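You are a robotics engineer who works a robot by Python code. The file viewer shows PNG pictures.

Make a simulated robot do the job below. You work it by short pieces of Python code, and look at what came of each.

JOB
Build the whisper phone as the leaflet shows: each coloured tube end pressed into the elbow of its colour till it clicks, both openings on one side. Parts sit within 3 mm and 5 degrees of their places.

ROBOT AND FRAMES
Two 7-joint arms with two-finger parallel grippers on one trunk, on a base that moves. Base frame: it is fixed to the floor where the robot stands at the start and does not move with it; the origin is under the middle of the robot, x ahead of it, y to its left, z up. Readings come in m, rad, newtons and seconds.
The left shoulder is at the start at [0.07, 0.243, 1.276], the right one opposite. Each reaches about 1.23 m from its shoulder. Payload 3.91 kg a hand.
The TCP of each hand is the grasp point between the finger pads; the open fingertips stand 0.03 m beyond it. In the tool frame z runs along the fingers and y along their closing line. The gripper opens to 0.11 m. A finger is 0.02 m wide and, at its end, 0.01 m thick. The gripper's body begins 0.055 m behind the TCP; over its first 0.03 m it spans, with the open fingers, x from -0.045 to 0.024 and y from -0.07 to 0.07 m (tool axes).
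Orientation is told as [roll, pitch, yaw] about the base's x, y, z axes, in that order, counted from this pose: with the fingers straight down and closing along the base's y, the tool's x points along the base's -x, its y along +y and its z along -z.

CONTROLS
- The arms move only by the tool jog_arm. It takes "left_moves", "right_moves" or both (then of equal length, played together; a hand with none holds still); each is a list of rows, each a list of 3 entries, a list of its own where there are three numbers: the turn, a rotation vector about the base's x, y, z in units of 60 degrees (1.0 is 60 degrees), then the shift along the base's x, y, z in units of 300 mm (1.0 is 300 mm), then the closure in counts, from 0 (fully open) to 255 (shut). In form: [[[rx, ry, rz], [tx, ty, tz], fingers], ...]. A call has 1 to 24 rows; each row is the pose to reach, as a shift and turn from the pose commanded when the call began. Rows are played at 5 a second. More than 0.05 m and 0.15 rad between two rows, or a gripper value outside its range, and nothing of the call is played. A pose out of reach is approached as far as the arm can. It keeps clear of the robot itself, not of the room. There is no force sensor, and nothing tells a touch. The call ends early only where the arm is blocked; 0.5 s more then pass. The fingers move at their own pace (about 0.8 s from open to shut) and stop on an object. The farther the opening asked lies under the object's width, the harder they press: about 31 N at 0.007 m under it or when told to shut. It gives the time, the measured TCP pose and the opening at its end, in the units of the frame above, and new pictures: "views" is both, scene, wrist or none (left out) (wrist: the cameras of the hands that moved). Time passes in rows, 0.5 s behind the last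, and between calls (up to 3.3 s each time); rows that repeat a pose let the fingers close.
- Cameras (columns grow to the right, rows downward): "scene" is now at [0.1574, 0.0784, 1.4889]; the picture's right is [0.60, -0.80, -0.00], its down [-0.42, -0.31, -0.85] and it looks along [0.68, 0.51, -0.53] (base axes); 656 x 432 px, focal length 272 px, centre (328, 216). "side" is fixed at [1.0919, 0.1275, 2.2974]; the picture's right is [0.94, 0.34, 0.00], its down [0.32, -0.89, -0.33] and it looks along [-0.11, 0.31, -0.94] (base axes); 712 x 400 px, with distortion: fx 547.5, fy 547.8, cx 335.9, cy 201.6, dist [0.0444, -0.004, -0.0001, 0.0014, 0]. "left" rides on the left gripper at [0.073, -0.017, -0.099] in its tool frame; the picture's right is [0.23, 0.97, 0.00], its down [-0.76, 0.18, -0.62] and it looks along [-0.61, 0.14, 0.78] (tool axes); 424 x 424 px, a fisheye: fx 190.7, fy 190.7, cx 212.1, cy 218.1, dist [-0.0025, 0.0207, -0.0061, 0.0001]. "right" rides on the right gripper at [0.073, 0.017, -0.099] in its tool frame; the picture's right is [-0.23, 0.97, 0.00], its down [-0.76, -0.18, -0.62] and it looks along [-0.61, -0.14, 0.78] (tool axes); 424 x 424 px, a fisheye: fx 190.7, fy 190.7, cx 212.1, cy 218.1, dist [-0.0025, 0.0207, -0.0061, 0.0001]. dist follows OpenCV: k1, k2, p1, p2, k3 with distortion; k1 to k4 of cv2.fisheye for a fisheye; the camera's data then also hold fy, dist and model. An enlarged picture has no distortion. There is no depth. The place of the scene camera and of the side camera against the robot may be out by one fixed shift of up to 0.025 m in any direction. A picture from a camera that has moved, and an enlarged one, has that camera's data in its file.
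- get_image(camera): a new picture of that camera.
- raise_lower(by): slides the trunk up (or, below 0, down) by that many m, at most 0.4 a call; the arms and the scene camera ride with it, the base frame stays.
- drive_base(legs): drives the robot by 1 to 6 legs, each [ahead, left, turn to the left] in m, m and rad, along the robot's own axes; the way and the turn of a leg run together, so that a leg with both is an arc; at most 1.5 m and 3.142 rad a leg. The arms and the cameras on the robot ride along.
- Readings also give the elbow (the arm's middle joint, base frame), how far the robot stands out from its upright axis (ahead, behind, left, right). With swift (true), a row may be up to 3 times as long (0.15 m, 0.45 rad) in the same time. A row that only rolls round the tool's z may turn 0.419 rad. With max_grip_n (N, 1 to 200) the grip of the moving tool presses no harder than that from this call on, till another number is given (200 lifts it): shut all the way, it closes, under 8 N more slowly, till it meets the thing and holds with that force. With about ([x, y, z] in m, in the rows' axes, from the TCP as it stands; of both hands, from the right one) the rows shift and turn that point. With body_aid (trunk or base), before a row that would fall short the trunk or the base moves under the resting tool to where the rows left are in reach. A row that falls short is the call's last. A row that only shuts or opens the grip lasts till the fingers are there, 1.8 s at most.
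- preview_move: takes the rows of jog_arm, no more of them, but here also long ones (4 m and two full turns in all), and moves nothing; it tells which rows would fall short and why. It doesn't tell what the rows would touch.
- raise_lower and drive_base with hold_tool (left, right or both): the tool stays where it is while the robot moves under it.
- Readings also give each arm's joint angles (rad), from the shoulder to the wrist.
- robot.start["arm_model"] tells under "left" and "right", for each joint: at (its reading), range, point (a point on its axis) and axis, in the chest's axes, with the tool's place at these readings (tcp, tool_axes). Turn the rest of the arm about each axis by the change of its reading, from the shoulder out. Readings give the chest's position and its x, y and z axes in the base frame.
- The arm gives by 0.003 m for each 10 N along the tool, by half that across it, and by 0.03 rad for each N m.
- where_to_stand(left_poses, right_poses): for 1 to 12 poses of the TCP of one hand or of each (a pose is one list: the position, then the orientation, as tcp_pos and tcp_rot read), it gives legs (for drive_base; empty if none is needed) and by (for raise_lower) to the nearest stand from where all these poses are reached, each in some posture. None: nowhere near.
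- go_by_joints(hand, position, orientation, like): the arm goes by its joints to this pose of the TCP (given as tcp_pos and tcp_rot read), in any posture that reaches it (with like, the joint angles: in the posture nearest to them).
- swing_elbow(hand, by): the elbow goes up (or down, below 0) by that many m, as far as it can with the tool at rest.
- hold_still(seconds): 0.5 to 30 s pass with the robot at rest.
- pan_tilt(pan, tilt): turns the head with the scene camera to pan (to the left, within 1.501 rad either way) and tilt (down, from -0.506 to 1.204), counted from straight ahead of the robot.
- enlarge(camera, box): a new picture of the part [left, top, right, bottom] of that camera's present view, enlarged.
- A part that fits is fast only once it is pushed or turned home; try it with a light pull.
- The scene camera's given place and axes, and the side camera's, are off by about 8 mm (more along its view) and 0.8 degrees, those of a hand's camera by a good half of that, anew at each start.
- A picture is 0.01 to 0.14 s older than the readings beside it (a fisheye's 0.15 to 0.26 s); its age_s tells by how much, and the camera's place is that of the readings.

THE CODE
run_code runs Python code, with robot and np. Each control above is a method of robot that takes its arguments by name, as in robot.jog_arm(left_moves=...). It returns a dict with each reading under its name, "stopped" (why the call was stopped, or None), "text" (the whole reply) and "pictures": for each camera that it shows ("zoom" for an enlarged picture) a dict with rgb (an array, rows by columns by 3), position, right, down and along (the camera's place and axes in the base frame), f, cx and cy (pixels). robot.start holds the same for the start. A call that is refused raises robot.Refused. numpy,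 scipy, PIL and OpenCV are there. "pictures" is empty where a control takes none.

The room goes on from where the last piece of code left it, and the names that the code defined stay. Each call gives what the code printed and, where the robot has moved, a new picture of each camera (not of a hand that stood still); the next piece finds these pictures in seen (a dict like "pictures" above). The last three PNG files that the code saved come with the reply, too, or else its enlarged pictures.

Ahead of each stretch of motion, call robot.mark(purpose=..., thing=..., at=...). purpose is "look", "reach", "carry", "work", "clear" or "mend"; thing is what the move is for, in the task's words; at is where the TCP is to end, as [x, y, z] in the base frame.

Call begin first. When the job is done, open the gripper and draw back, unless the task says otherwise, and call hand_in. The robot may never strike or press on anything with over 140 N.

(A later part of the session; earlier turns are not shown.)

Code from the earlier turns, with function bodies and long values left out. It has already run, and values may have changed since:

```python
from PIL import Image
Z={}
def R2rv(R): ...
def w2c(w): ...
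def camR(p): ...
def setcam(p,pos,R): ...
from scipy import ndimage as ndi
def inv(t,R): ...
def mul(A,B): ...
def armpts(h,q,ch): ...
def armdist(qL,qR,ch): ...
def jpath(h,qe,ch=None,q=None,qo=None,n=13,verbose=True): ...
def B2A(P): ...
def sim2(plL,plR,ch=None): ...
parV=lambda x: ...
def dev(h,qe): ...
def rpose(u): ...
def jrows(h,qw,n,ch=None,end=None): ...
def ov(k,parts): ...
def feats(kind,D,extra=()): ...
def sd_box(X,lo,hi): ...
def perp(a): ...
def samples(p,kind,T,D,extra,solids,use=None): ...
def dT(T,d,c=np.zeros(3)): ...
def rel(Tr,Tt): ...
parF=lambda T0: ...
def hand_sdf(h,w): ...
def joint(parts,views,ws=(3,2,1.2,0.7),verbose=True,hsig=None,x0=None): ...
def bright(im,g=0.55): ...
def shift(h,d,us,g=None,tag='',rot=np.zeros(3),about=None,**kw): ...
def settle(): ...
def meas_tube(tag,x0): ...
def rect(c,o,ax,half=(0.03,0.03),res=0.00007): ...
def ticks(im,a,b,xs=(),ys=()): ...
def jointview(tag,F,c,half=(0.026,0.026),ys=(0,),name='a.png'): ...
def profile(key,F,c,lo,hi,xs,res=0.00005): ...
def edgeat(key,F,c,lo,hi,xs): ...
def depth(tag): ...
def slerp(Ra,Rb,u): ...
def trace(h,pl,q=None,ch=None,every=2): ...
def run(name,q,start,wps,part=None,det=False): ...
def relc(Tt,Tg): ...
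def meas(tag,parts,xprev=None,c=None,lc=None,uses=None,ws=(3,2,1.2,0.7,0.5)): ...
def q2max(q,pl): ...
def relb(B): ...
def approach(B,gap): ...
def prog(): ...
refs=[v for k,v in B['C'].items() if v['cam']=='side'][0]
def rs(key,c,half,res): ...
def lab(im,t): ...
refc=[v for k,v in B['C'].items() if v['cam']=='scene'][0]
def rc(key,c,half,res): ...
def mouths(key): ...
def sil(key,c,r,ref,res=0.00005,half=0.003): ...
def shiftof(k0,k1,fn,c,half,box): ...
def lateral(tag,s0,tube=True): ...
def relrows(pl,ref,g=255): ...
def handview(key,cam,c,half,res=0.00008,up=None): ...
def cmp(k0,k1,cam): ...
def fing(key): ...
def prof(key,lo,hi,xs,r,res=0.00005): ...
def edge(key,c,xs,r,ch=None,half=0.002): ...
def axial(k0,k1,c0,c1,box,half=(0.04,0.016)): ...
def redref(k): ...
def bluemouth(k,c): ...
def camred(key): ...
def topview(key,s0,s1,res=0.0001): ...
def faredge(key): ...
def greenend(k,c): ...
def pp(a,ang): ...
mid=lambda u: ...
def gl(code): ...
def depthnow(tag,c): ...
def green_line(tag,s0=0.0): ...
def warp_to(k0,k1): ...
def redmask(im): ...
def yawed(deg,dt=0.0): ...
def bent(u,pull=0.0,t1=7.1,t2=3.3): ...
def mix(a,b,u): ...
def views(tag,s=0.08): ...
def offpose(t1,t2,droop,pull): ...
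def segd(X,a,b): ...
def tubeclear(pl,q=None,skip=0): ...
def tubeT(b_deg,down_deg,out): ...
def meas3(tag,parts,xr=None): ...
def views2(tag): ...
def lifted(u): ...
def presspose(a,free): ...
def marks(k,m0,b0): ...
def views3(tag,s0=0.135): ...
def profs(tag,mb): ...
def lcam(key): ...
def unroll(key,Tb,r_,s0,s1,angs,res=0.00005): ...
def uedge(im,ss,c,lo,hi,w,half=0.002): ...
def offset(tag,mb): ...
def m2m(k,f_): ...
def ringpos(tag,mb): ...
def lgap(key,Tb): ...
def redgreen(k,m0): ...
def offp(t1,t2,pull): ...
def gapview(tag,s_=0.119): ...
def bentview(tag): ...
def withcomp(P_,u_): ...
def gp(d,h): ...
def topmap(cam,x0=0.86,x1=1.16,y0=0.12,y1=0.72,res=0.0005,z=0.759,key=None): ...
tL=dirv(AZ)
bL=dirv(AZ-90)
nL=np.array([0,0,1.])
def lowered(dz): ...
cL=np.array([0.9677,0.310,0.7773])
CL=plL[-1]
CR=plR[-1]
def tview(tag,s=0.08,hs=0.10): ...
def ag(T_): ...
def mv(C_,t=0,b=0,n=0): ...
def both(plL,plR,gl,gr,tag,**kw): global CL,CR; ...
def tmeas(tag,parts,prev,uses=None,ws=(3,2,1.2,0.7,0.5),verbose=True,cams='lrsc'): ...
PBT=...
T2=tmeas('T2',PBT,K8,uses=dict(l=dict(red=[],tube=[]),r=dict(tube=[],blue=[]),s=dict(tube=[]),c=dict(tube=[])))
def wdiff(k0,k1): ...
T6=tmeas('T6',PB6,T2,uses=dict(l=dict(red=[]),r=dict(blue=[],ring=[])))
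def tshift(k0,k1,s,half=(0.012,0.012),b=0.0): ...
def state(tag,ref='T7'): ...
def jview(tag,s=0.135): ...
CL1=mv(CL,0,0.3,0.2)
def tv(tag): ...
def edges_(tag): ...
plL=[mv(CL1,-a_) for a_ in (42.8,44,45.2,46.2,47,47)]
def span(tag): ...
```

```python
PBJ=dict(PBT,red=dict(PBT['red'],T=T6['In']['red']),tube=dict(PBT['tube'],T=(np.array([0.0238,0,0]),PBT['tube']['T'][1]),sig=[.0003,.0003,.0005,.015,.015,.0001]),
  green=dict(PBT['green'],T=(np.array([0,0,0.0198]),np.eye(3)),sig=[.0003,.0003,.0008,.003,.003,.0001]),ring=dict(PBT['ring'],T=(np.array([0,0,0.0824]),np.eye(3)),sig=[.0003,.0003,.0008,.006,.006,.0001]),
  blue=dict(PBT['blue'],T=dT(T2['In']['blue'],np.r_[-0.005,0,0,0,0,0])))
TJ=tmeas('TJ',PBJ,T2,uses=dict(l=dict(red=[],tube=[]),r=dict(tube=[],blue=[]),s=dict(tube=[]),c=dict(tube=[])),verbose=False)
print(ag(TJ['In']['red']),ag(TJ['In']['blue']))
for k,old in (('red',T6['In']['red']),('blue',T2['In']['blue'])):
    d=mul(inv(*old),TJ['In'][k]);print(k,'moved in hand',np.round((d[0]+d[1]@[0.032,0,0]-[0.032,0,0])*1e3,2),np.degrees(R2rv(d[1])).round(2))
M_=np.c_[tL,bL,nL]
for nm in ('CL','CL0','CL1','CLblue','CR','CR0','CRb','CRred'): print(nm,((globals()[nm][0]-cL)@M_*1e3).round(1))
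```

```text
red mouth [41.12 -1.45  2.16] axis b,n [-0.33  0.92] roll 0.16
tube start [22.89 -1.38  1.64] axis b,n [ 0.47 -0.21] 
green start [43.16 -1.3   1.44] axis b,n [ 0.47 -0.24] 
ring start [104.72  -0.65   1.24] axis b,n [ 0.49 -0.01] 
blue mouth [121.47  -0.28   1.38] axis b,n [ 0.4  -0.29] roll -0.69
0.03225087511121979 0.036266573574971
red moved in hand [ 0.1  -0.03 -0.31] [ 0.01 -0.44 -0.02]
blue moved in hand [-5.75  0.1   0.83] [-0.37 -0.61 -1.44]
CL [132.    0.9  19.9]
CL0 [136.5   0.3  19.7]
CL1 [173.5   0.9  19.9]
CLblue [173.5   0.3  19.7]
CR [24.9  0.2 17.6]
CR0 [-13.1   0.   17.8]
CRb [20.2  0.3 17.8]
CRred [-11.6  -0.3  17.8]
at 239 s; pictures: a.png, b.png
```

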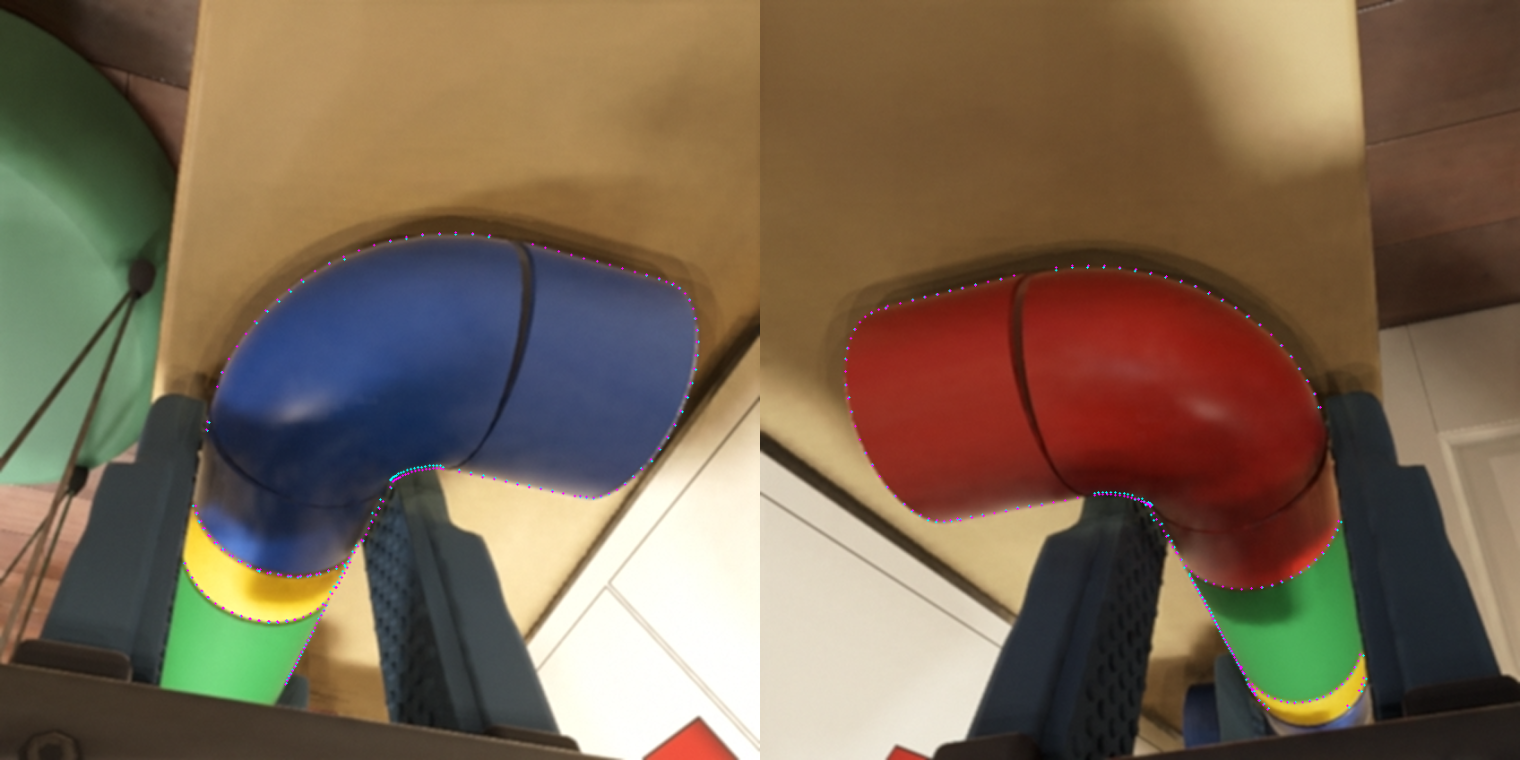

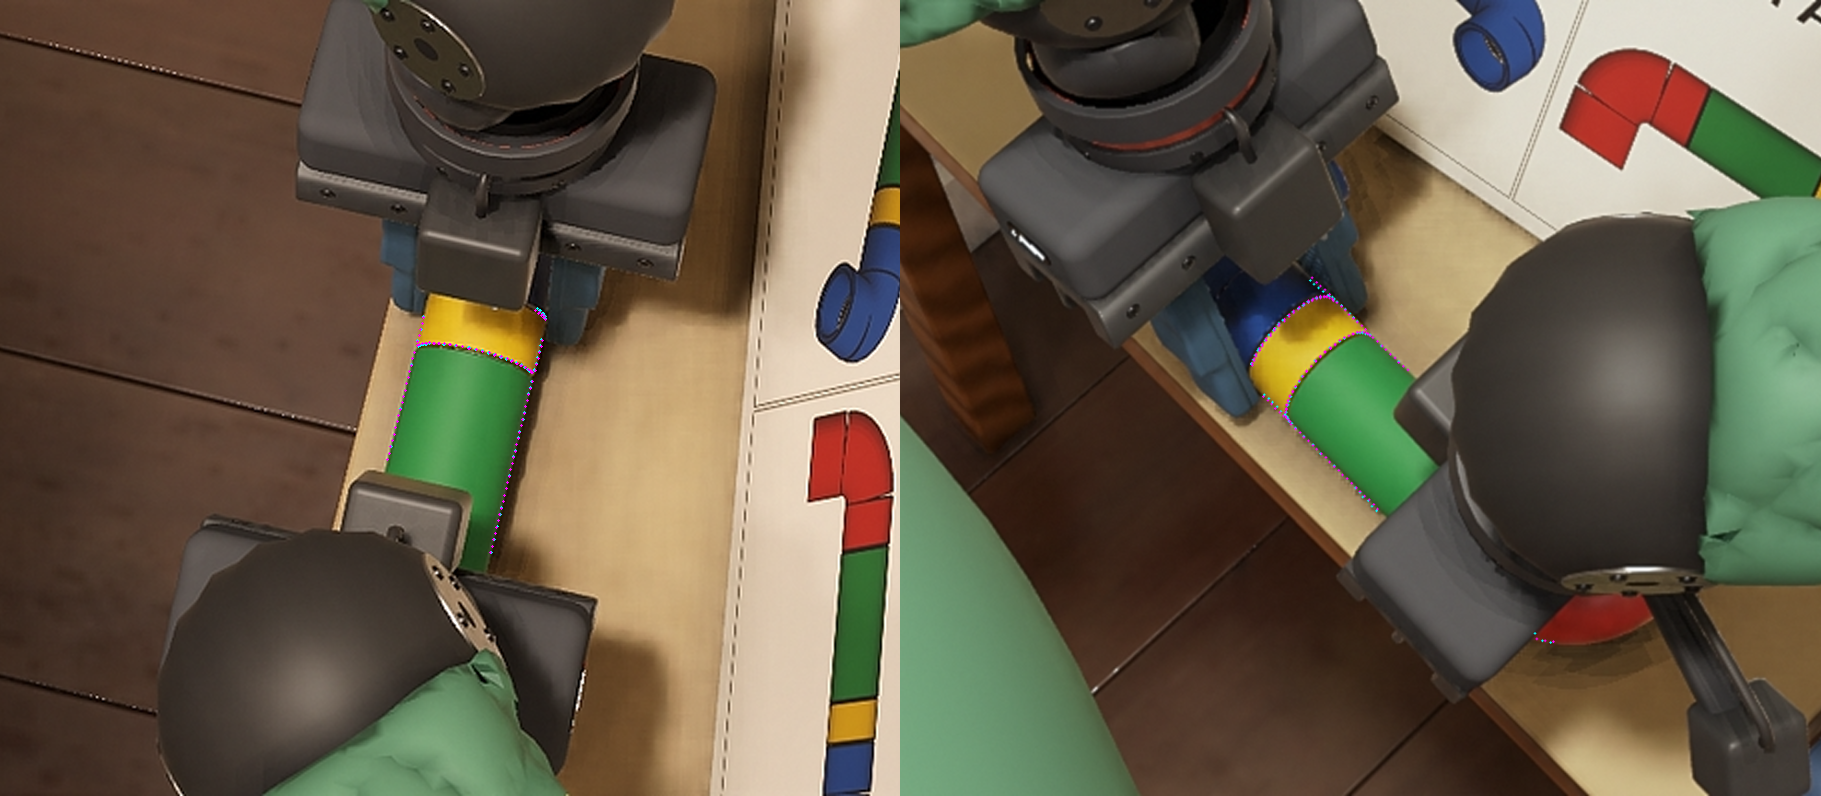

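```python
go=w2c(0.046);C_=CL;CL0=mv(CL,5.3,-0.4,0);R_=CR;CRred=mv(CR,-36.5,0.2,0.2)
plL=[C_,mix(C_,CL0,0.7),CL0,CL0];gl_=[go,go,go,255]
plR=[R_]*4+[mix(R_,CRred,u_) for u_ in (0.12,0.4,0.75,0.95,1)]
plL+=[CL0]*5;gl_+=[255]*5
robot.mark(purpose='mend',thing='red elbow off the tube, to redo both clicks in order',at=CRred[0].tolist())
r=both(plL,plR,gl_,255,'red off 2',max_grip_n=200)
tview('TK',0.08,0.12)
```

```text
stopped None clock 242.4
left at [136.9   0.2  18.9] off [-0.3 -0.3 -1. ] [ 0.01  0.29 -0.17] w 0.0352 [-0.37  1.   -0.38  2.04  0.89 -1.12 -1.15]
right at [-13.    0.4  19.4] off [-1.4 -0.1  1.6] [ 0.09  0.06 -0.01] w 0.035 [ 1.13 -0.03 -2.24  1.79  0.68 -0.91  0.83]
at 242 s; pictures: scene, right, left, side, a.png, b.png
```

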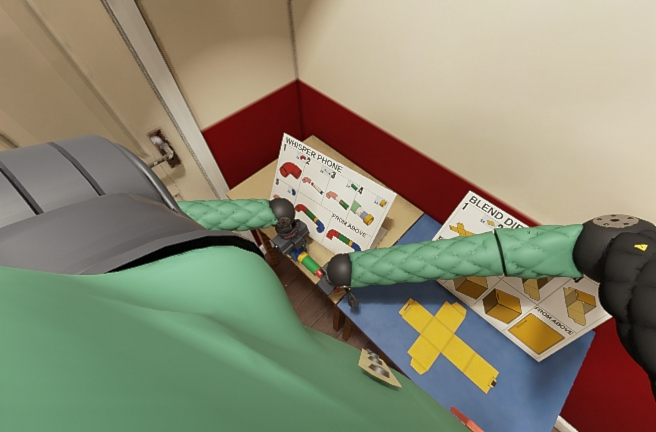

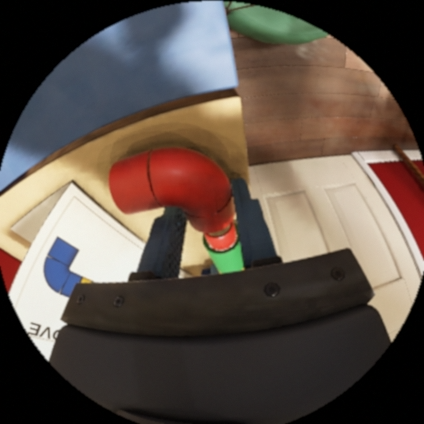

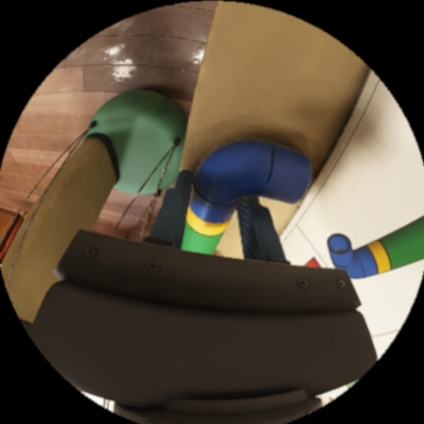

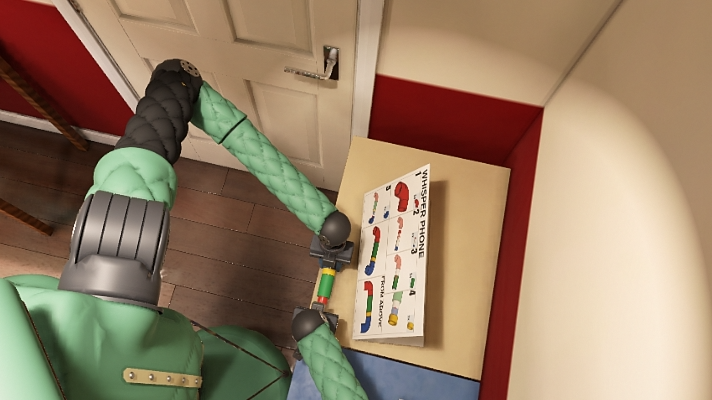

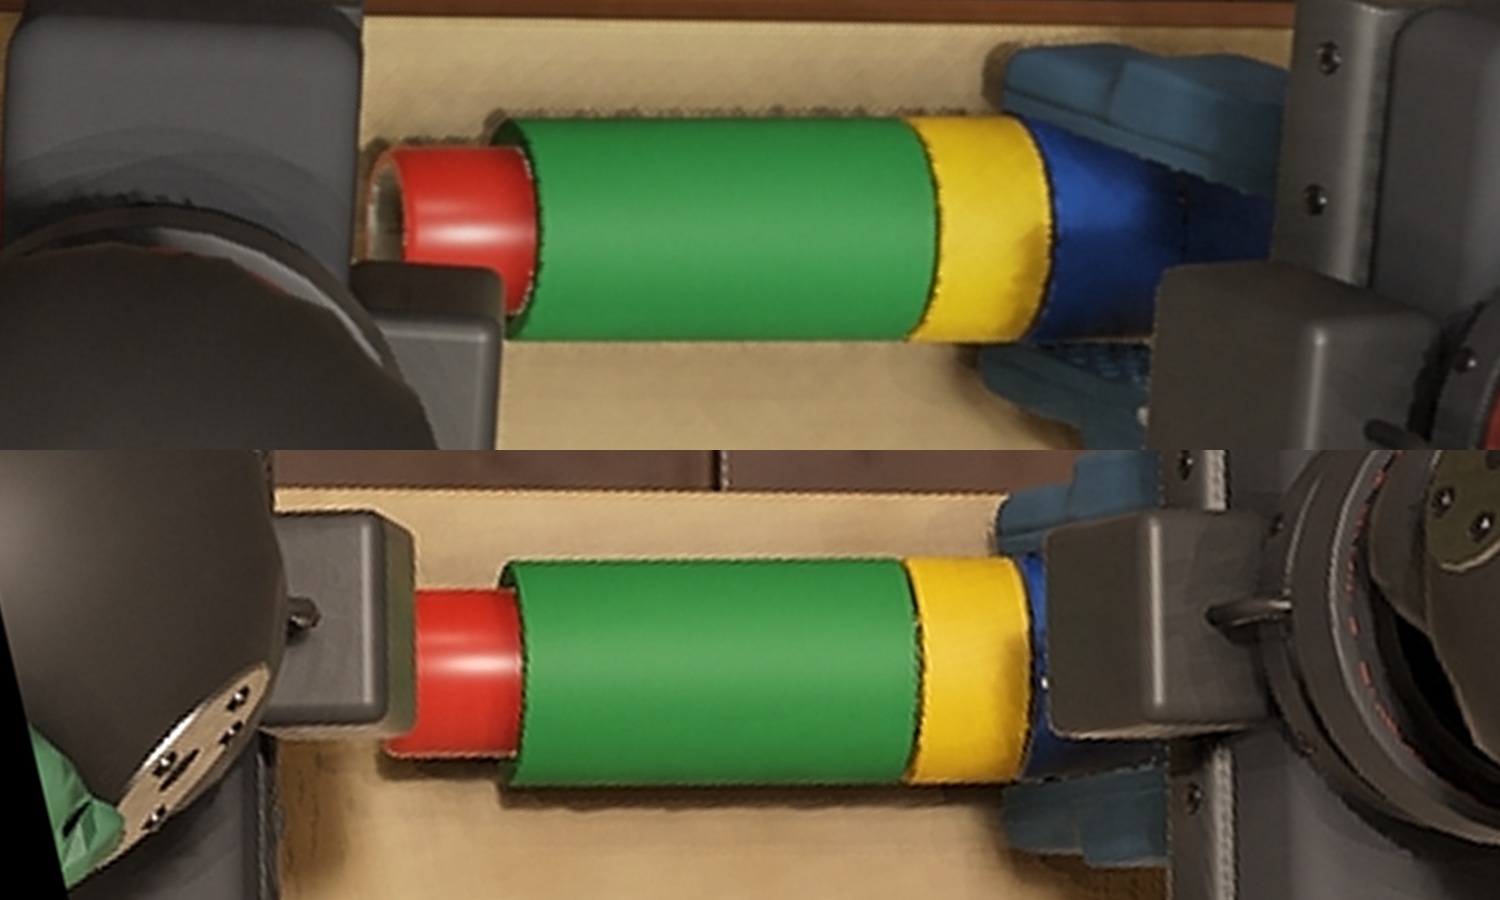

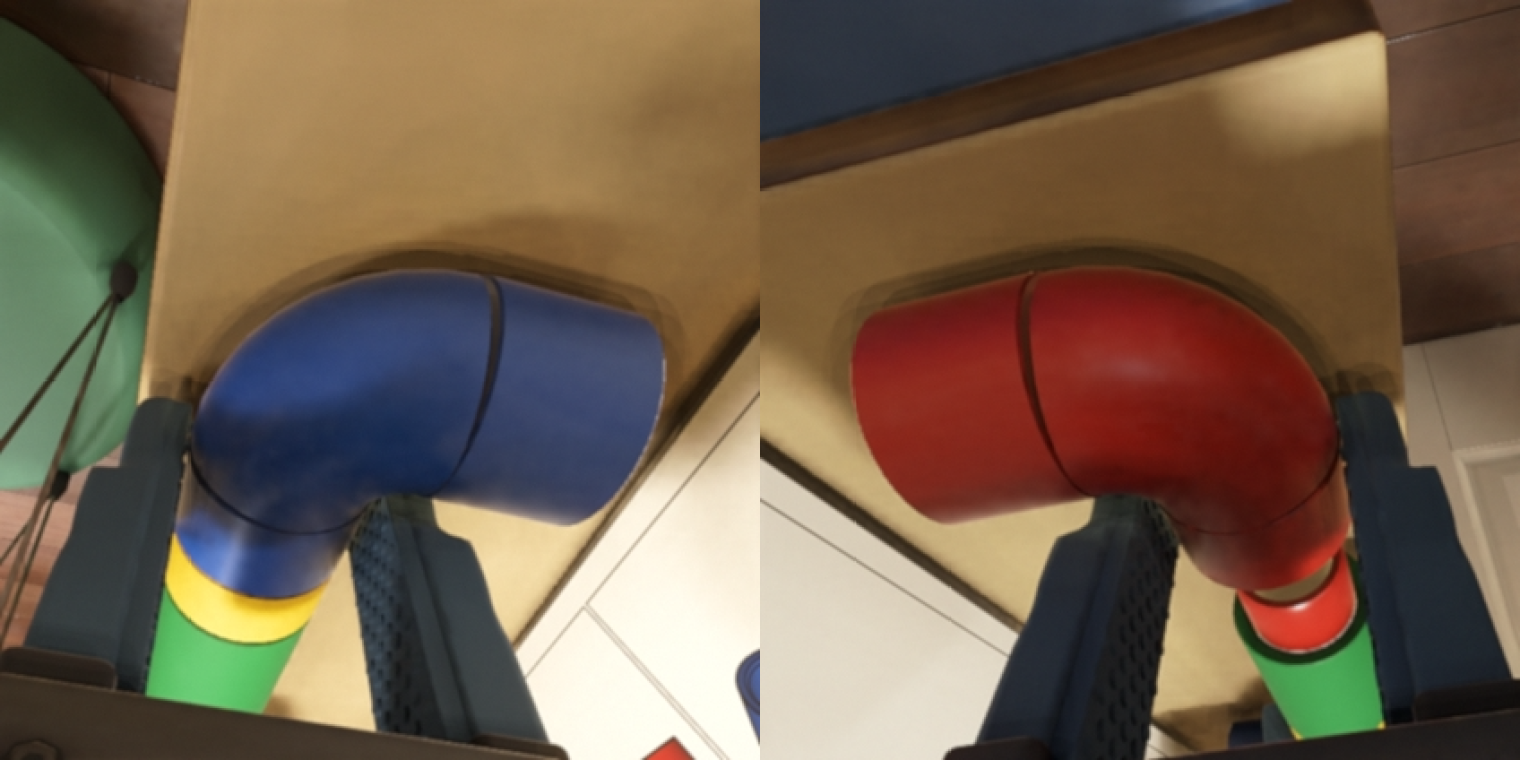

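```python
go=w2c(0.047);R_=CR;CRb=mv(CR,30.8,-0.1,0)
plR=[R_,mix(R_,CRb,0.25),mix(R_,CRb,0.72),CRb,CRb,CRb]
robot.mark(purpose='mend',thing='tube, by its red band',at=CRb[0].tolist())
r=both(None,plR,None,[go]*5+[255],'grip band 2')
tview('TL',0.09,0.12)
robot.mark(purpose='mend',thing='blue elbow, pulled off the tube',at=mv(CL,37)[0].tolist())
r=both([mv(CL0,1.8),mv(CL0,3.5)],None,255,None,'pull blue 3.5')
tview('TM',0.09,0.12)
print('right',tshift('sTL','sTM',0.05,(0.02,0.012),b=-0.007),'left',tshift('sTL','sTM',0.14,(0.02,0.012),b=-0.007),'green/ring',tshift('sTL','sTM',0.105,(0.024,0.006)))
```

```text
stopped None clock 245.0
left at [137.2   0.3  18.9] off [-0.1 -0.2 -1. ] [ 0.12  0.17 -0.14] w 0.0352 [-0.37  1.   -0.38  2.04  0.9  -1.12 -1.15]
right at [18.7 -0.2 19.6] off [-0.5 -0.6  1.8] [ 0.03 -0.06 -0.03] w 0.0257 [ 1.13 -0.08 -2.23  1.74  0.72 -0.9   0.8 ]
stopped None clock 245.7
left at [139.6   0.3  19.9] off [-1.1 -0.2 -0. ] [ 0.13  0.29 -0.2 ] w 0.0352 [-0.37  1.   -0.38  2.04  0.9  -1.12 -1.15]
right at [18.9 -0.1 19.7] off [-0.3 -0.4  1.9] [ 0.03  0.06 -0.03] w 0.0257 [ 1.13 -0.08 -2.23  1.74  0.72 -0.9   0.8 ]
right (0.5, 0.1, 0.986) left (3.6, -0.2, 0.988) green/ring (0.5, 0.1, 0.976)
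at 246 s; pictures: scene, right, left, side, a.png, b.png
```

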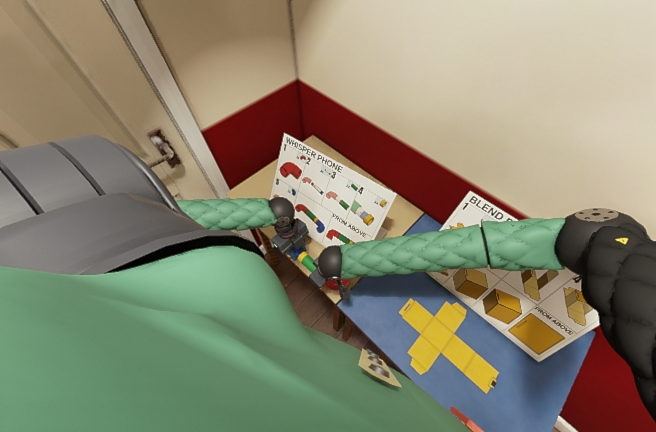

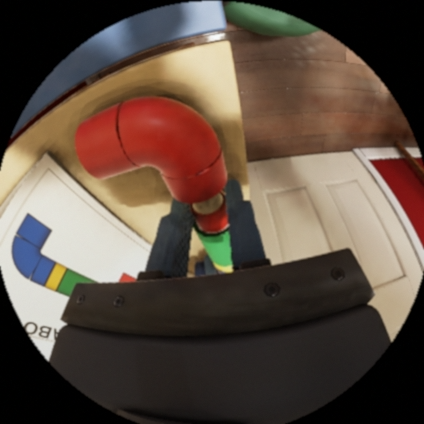

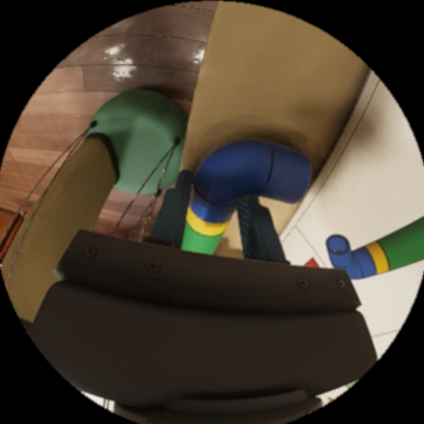

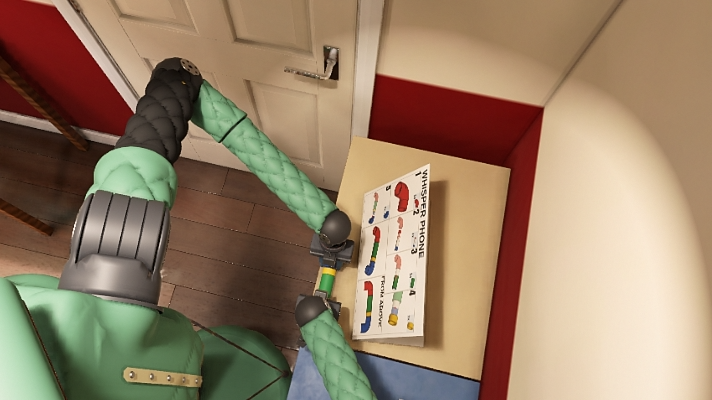

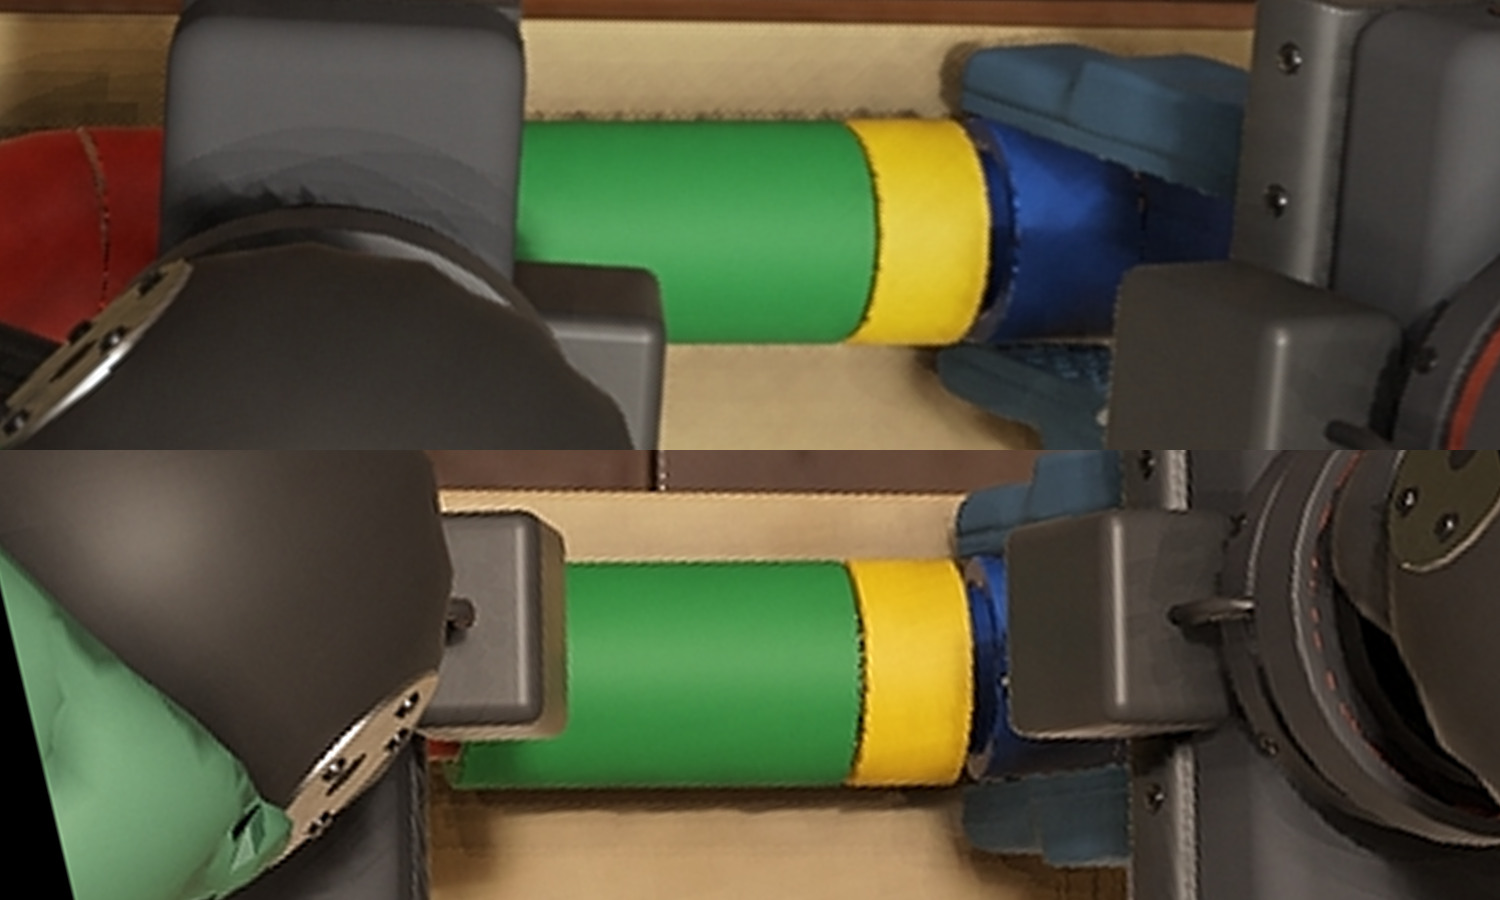

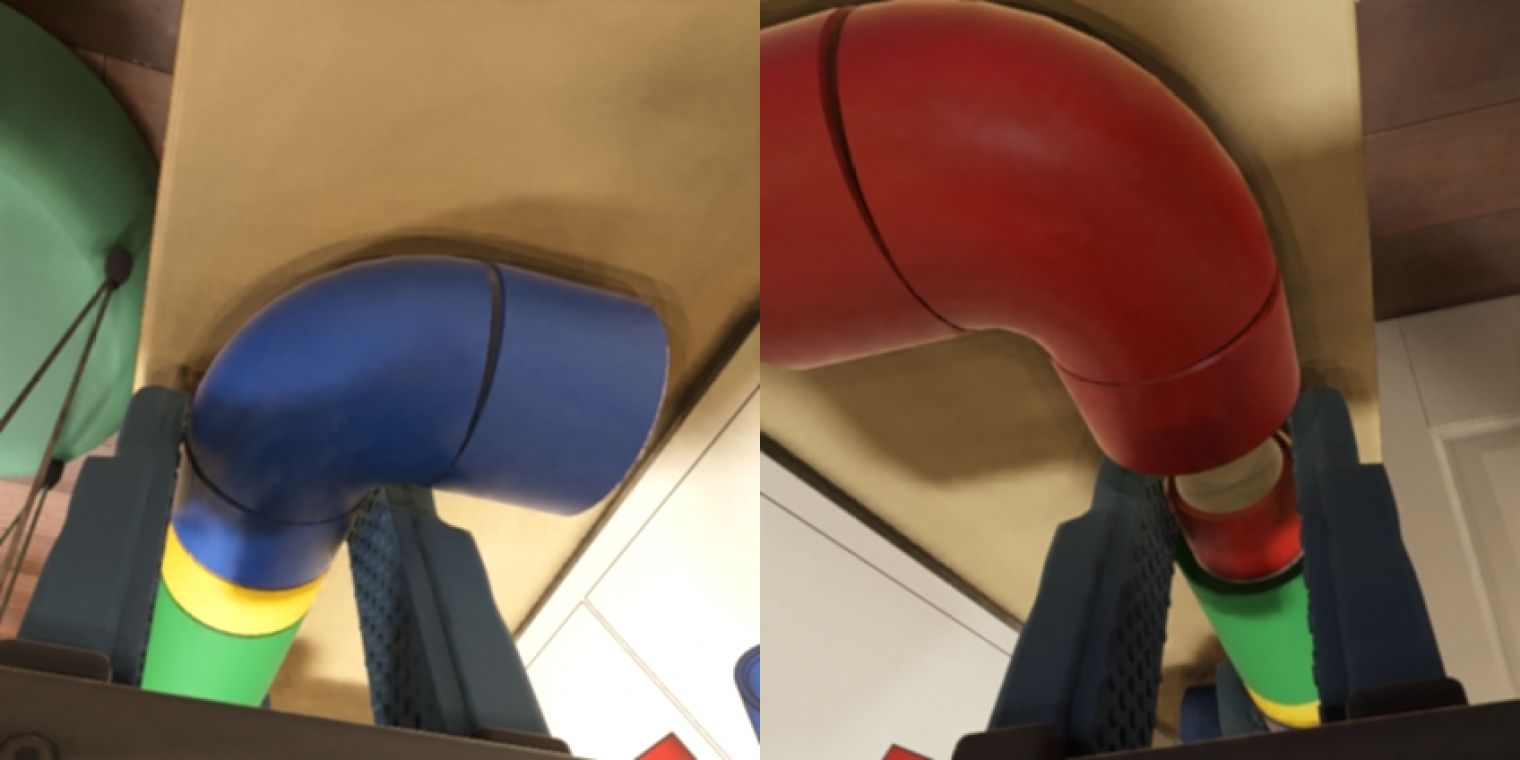

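```python
o=[]
for k in ('T3','T4','TK','TL','TM'):
    im=np.rot90(rect(setcam(Z['s'+k],refs['position'],camR(refs)),cL+tL*0.085,tL,(0.021,0.052),res=0.00006)[0],-1).copy()
    o.append(lab(bright(im[470:],0.7),k))
Image.fromarray(np.vstack(o)).save('a.png')
```

```text
at 246 s; pictures: a.png
```

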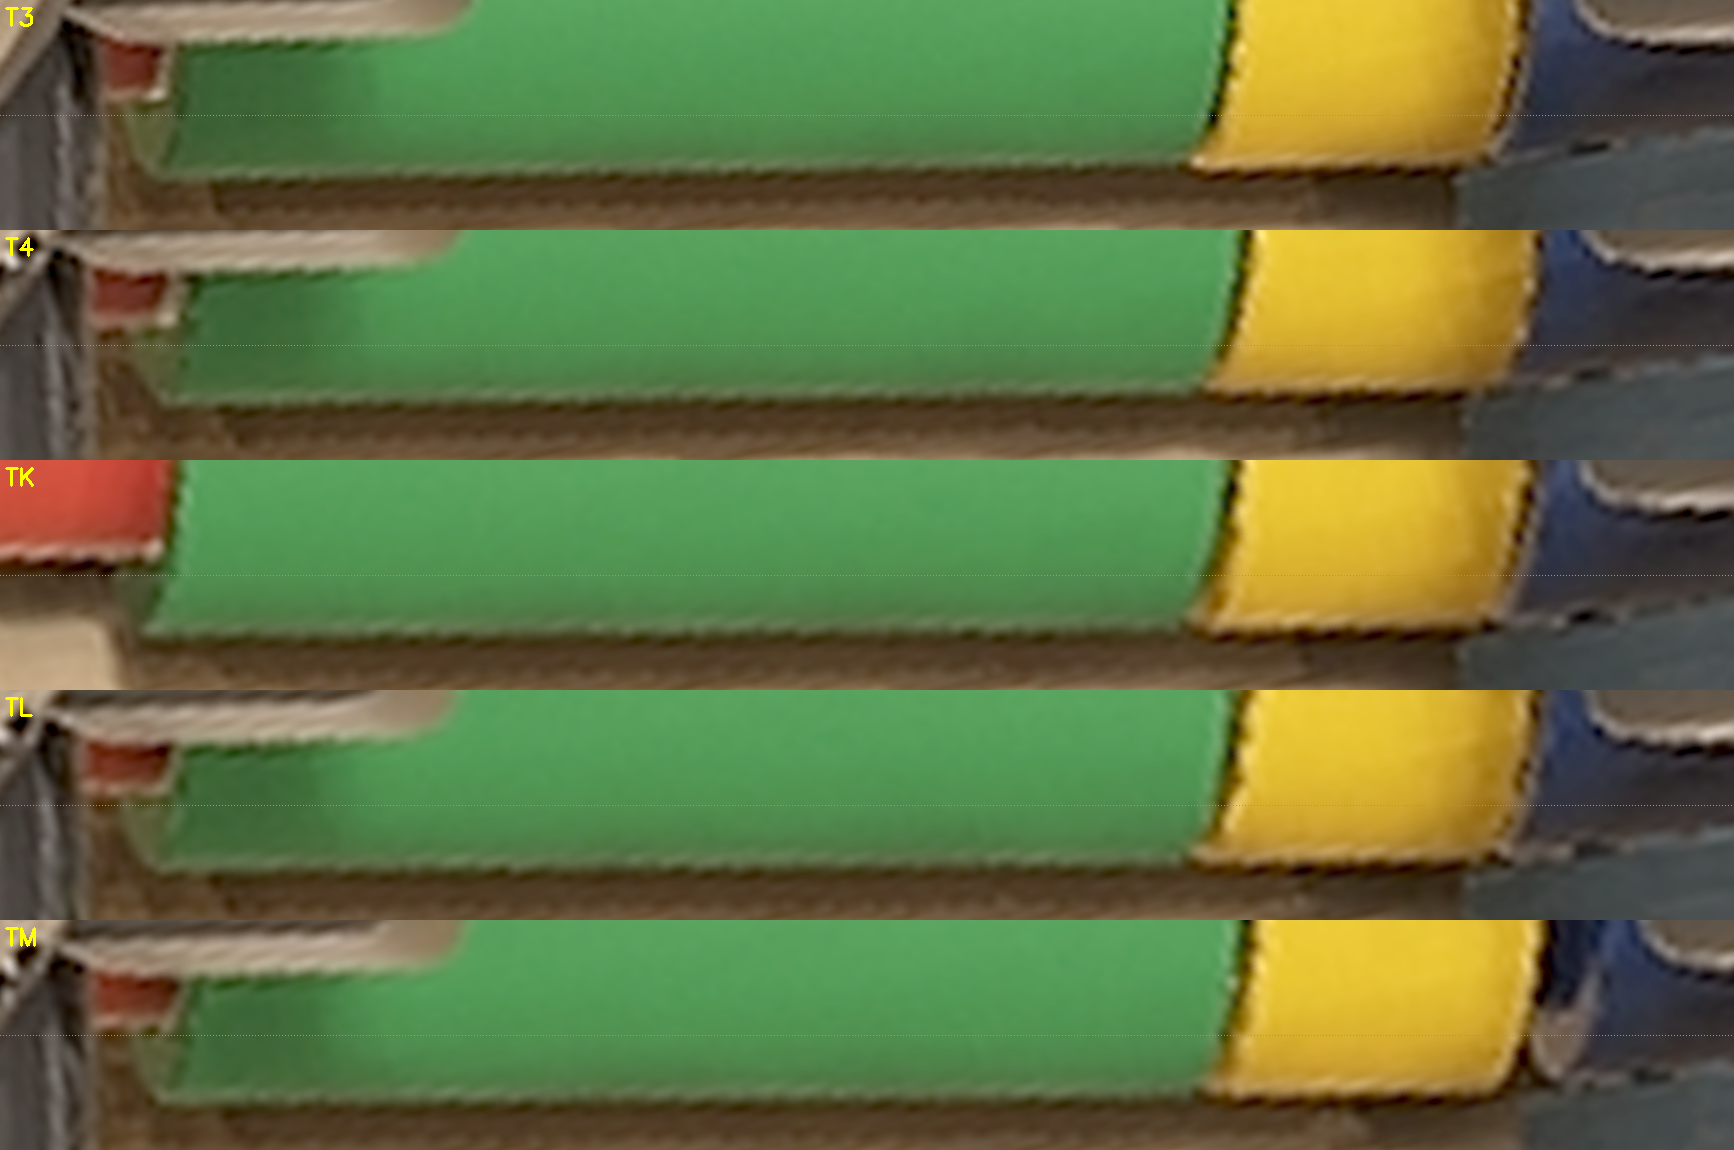

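```python
def strip(k,lo,hi,b0=-0.003,b1=0.003):
    im=np.rot90(rect(setcam(Z[k],refc['position'],camR(refc)),cL+tL*(lo+hi)/2e3,tL,(0.021,(hi-lo)/2e3),res=0.00004)[0],-1).astype(float);s=lo+np.arange(im.shape[1])*0.04
    return s,im[int((0.021+b0)/0.00004):int((0.021+b1)/0.00004)].mean(0),im
def eg(s,v,lo,hi,sign):
    g=sign*ndi.gaussian_filter1d(v,5,order=1);g[(s<lo)|(s>hi)]=0;i=g.argmax();w=np.maximum(g-0.5*g[i],0)*(np.abs(s-s[i])<0.8);return (s*w).sum()/w.sum()
o=[];E={}
for k in ('cT6','cT7','cTK','cTB','cjTB','cTD','cTH'):
    s,p,im=strip(k,15,160);o.append(lab(bright(im[400:650:2,::2].astype(np.uint8),0.6),k))
    rr=eg(s,p[:,0]-p[:,1],21,28,1);tip=eg(s,p[:,2]-p[:,0],141,149,-1)
    q=ndi.gaussian_filter1d(p[:,2],5);hp=ndi.gaussian_filter1d(q,30)-q;hp[(s<145)|(s>152)]=0;i=hp.argmax();w=np.maximum(hp-0.4*hp[i],0)*(np.abs(s-s[i])<0.8);gv=(s*w).sum()/w.sum()
    print(k,'red end %.2f tip %.2f groove %.2f'%(rr,tip,gv));E[k]=(rr,tip,gv)
Image.fromarray(np.vstack(o)).save('a.png')
Z['cjTBx']=Z['cjTB']
im=np.rot90(rect(setcam(Z['cTB'],refc['position'],camR(refc)),cL+tL*0.065,tL,(0.021,0.095),res=0.00005)[0],-1).astype(float);s=-30+np.arange(im.shape[1])*0.05;v=(im[...,0]-im[...,1])/(im.sum(2)+20);e=[]
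for y in range(510,680,10):
    p=ndi.gaussian_filter1d(v[y-4:y+4].mean(0),3);m=(s>-24)&(s<0);g=np.gradient(p)*m;i=g.argmax();w=np.maximum(g-0.5*g[i],0)*(np.abs(s-s[i])<0.8);e.append((s*w).sum()/w.sum())
print('TB red bend',np.mean(e),'both clicked: groove from the red',E['cTB'][1]-np.mean(e)+(E['cTK'][2]-E['cTK'][0])-(E['cT6'][1]-E['cT6'][0]))
```

```text
cT6 red end 24.53 tip 146.53 groove 147.76
cT7 red end 25.41 tip 146.30 groove 147.58
cTK red end 24.83 tip 142.76 groove 149.70
cTB red end 22.49 tip 144.72 groove 151.97
cjTB red end 24.17 tip 144.70 groove 151.97
cTD red end 22.76 tip 145.63 groove 146.54
cTH red end 23.76 tip 145.07 groove 146.25
TB red bend -18.264887272274823 both clicked: groove from the red 165.86275473801862
at 246 s; pictures: a.png
```

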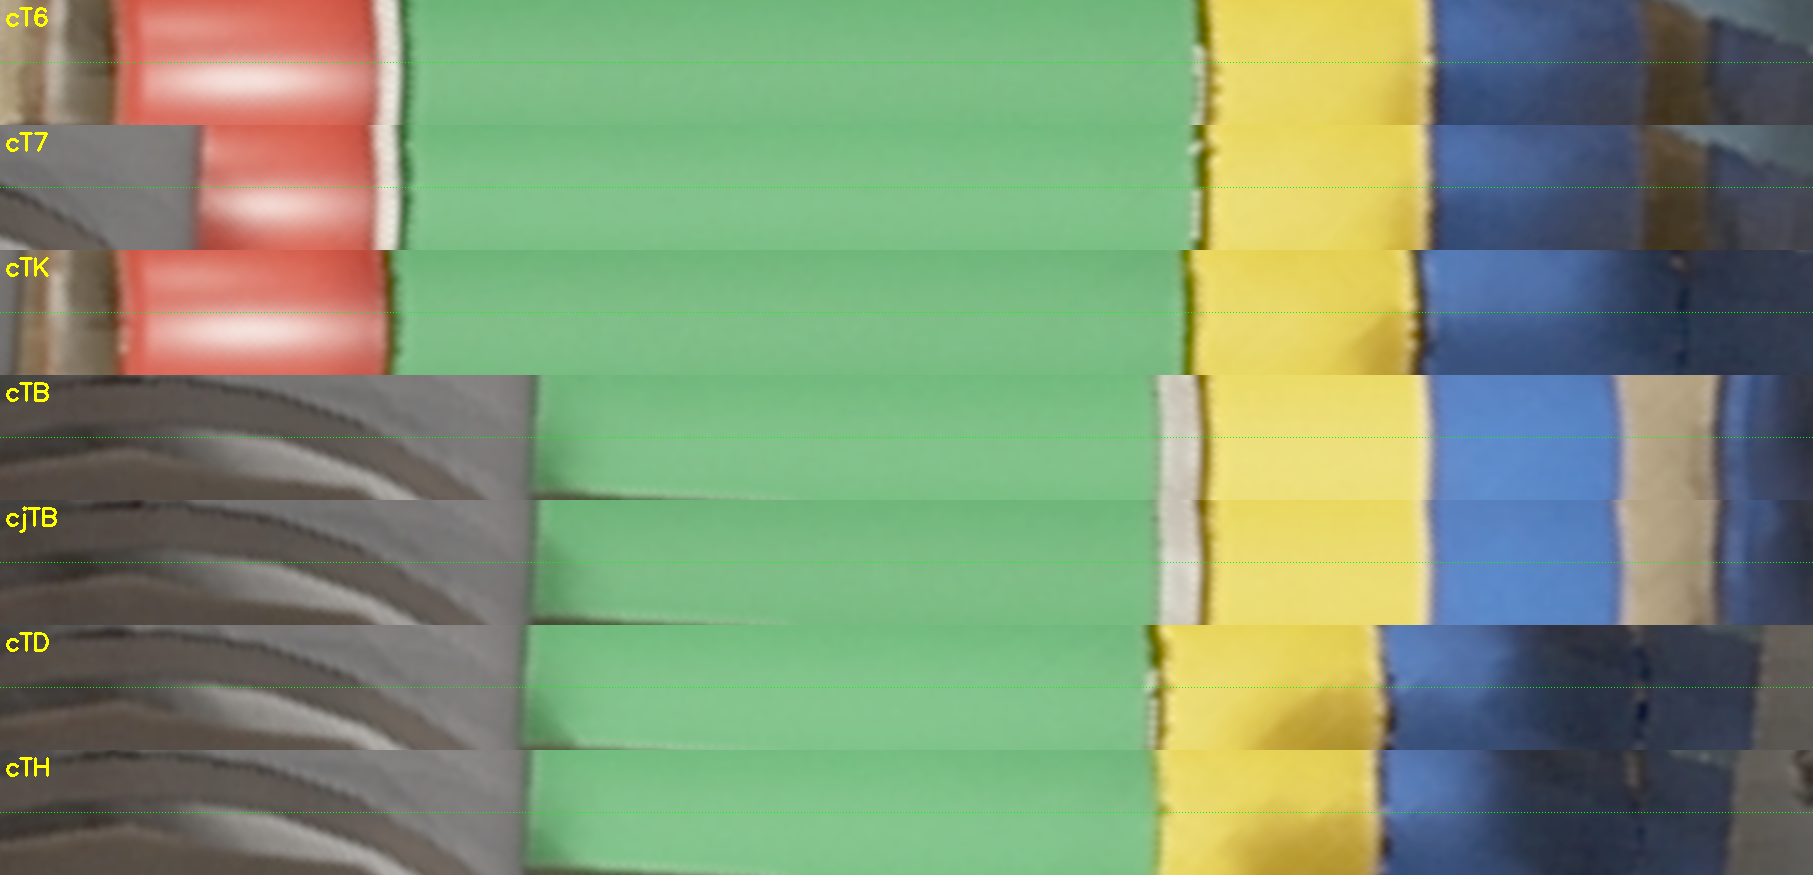

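```python
def span2(tag):
    k='c'+tag;im=np.rot90(rect(setcam(Z[k],refc['position'],camR(refc)),cL+tL*0.065,tL,(0.021,0.095),res=0.00005)[0],-1).astype(float);s=-30+np.arange(im.shape[1])*0.05
    gcol=np.where(np.abs(s-95)<5)[0];q=(im[:,gcol,1]-im[:,gcol,0]).mean(1);yy=np.where(q>0.5*np.median(q[300:500]))[0];y0=int((yy[0]+yy[-1])/2)-440
    v=(im[...,0]-im[...,1])/(im.sum(2)+20);e=[]
    for y in range(510,640,10):
        p=ndi.gaussian_filter1d(v[y+y0-4:y+y0+4].mean(0),3);m=(s>-24)&(s<0);g=np.gradient(p)*m;i=g.argmax();w=np.maximum(g-0.5*g[i],0)*(np.abs(s-s[i])<0.8);e.append((s*w).sum()/w.sum())
    rb=np.mean(e);p=im[380+y0:500+y0].mean(0)
    ge=eg(s,p[:,1]-p[:,0],100,116,-1);re=eg(s,p[:,0]-p[:,2],117,135,-1)
    q=ndi.gaussian_filter1d(p[:,2],4);hp=ndi.gaussian_filter1d(q,24)-q;hp[(s<re+19)|(s>re+24.5)]=0;i=hp.argmax();w=np.maximum(hp-0.4*hp[i],0)*(np.abs(s-s[i])<0.8);gv=(s*w).sum()/w.sum()
    print(tag,'red bend %.2f | from the red: green %.2f ring %.2f groove %.2f'%(rb,ge-rb,re-rb,gv-rb),y0)
    return im
o=[]
for k in ('T1','T2','T3','TC','TD','TE','TF','TG','TH','TI','TJ'):
    im=span2(k)
    if k in ('T1','T2','TD','TF','TH','TI'): o.append(lab(bright(im[300:720:2,::2].astype(np.uint8),0.7),k))
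Image.fromarray(np.vstack(o)).save('a.png')
```

```text
T1 red bend -10.81 | from the red: green 122.86 ring 141.19 groove 163.61 -75
T2 red bend -18.22 | from the red: green 126.78 ring 145.08 groove 166.17 -16
T3 red bend -21.89 | from the red: green 131.89 ring 150.05 groove 171.17 -9
TC red bend -18.10 | from the red: green 125.72 ring 145.82 groove 167.05 -8
TD red bend -18.84 | from the red: green 125.83 ring 144.57 groove 165.32 3
TE red bend -16.63 | from the red: green 126.96 ring 146.71 groove 168.72 5
TF red bend -19.14 | from the red: green 126.30 ring 145.20 groove 166.73 9
TG red bend -17.73 | from the red: green 127.31 ring 146.46 groove 168.16 -1
TH red bend -18.86 | from the red: green 126.45 ring 144.21 groove 164.94 -3
TI red bend -17.78 | from the red: green 126.56 ring 144.94 groove 166.66 -5
TJ red bend -17.89 | from the red: green 127.27 ring 145.85 groove 167.66 3
at 246 s; pictures: a.png
```

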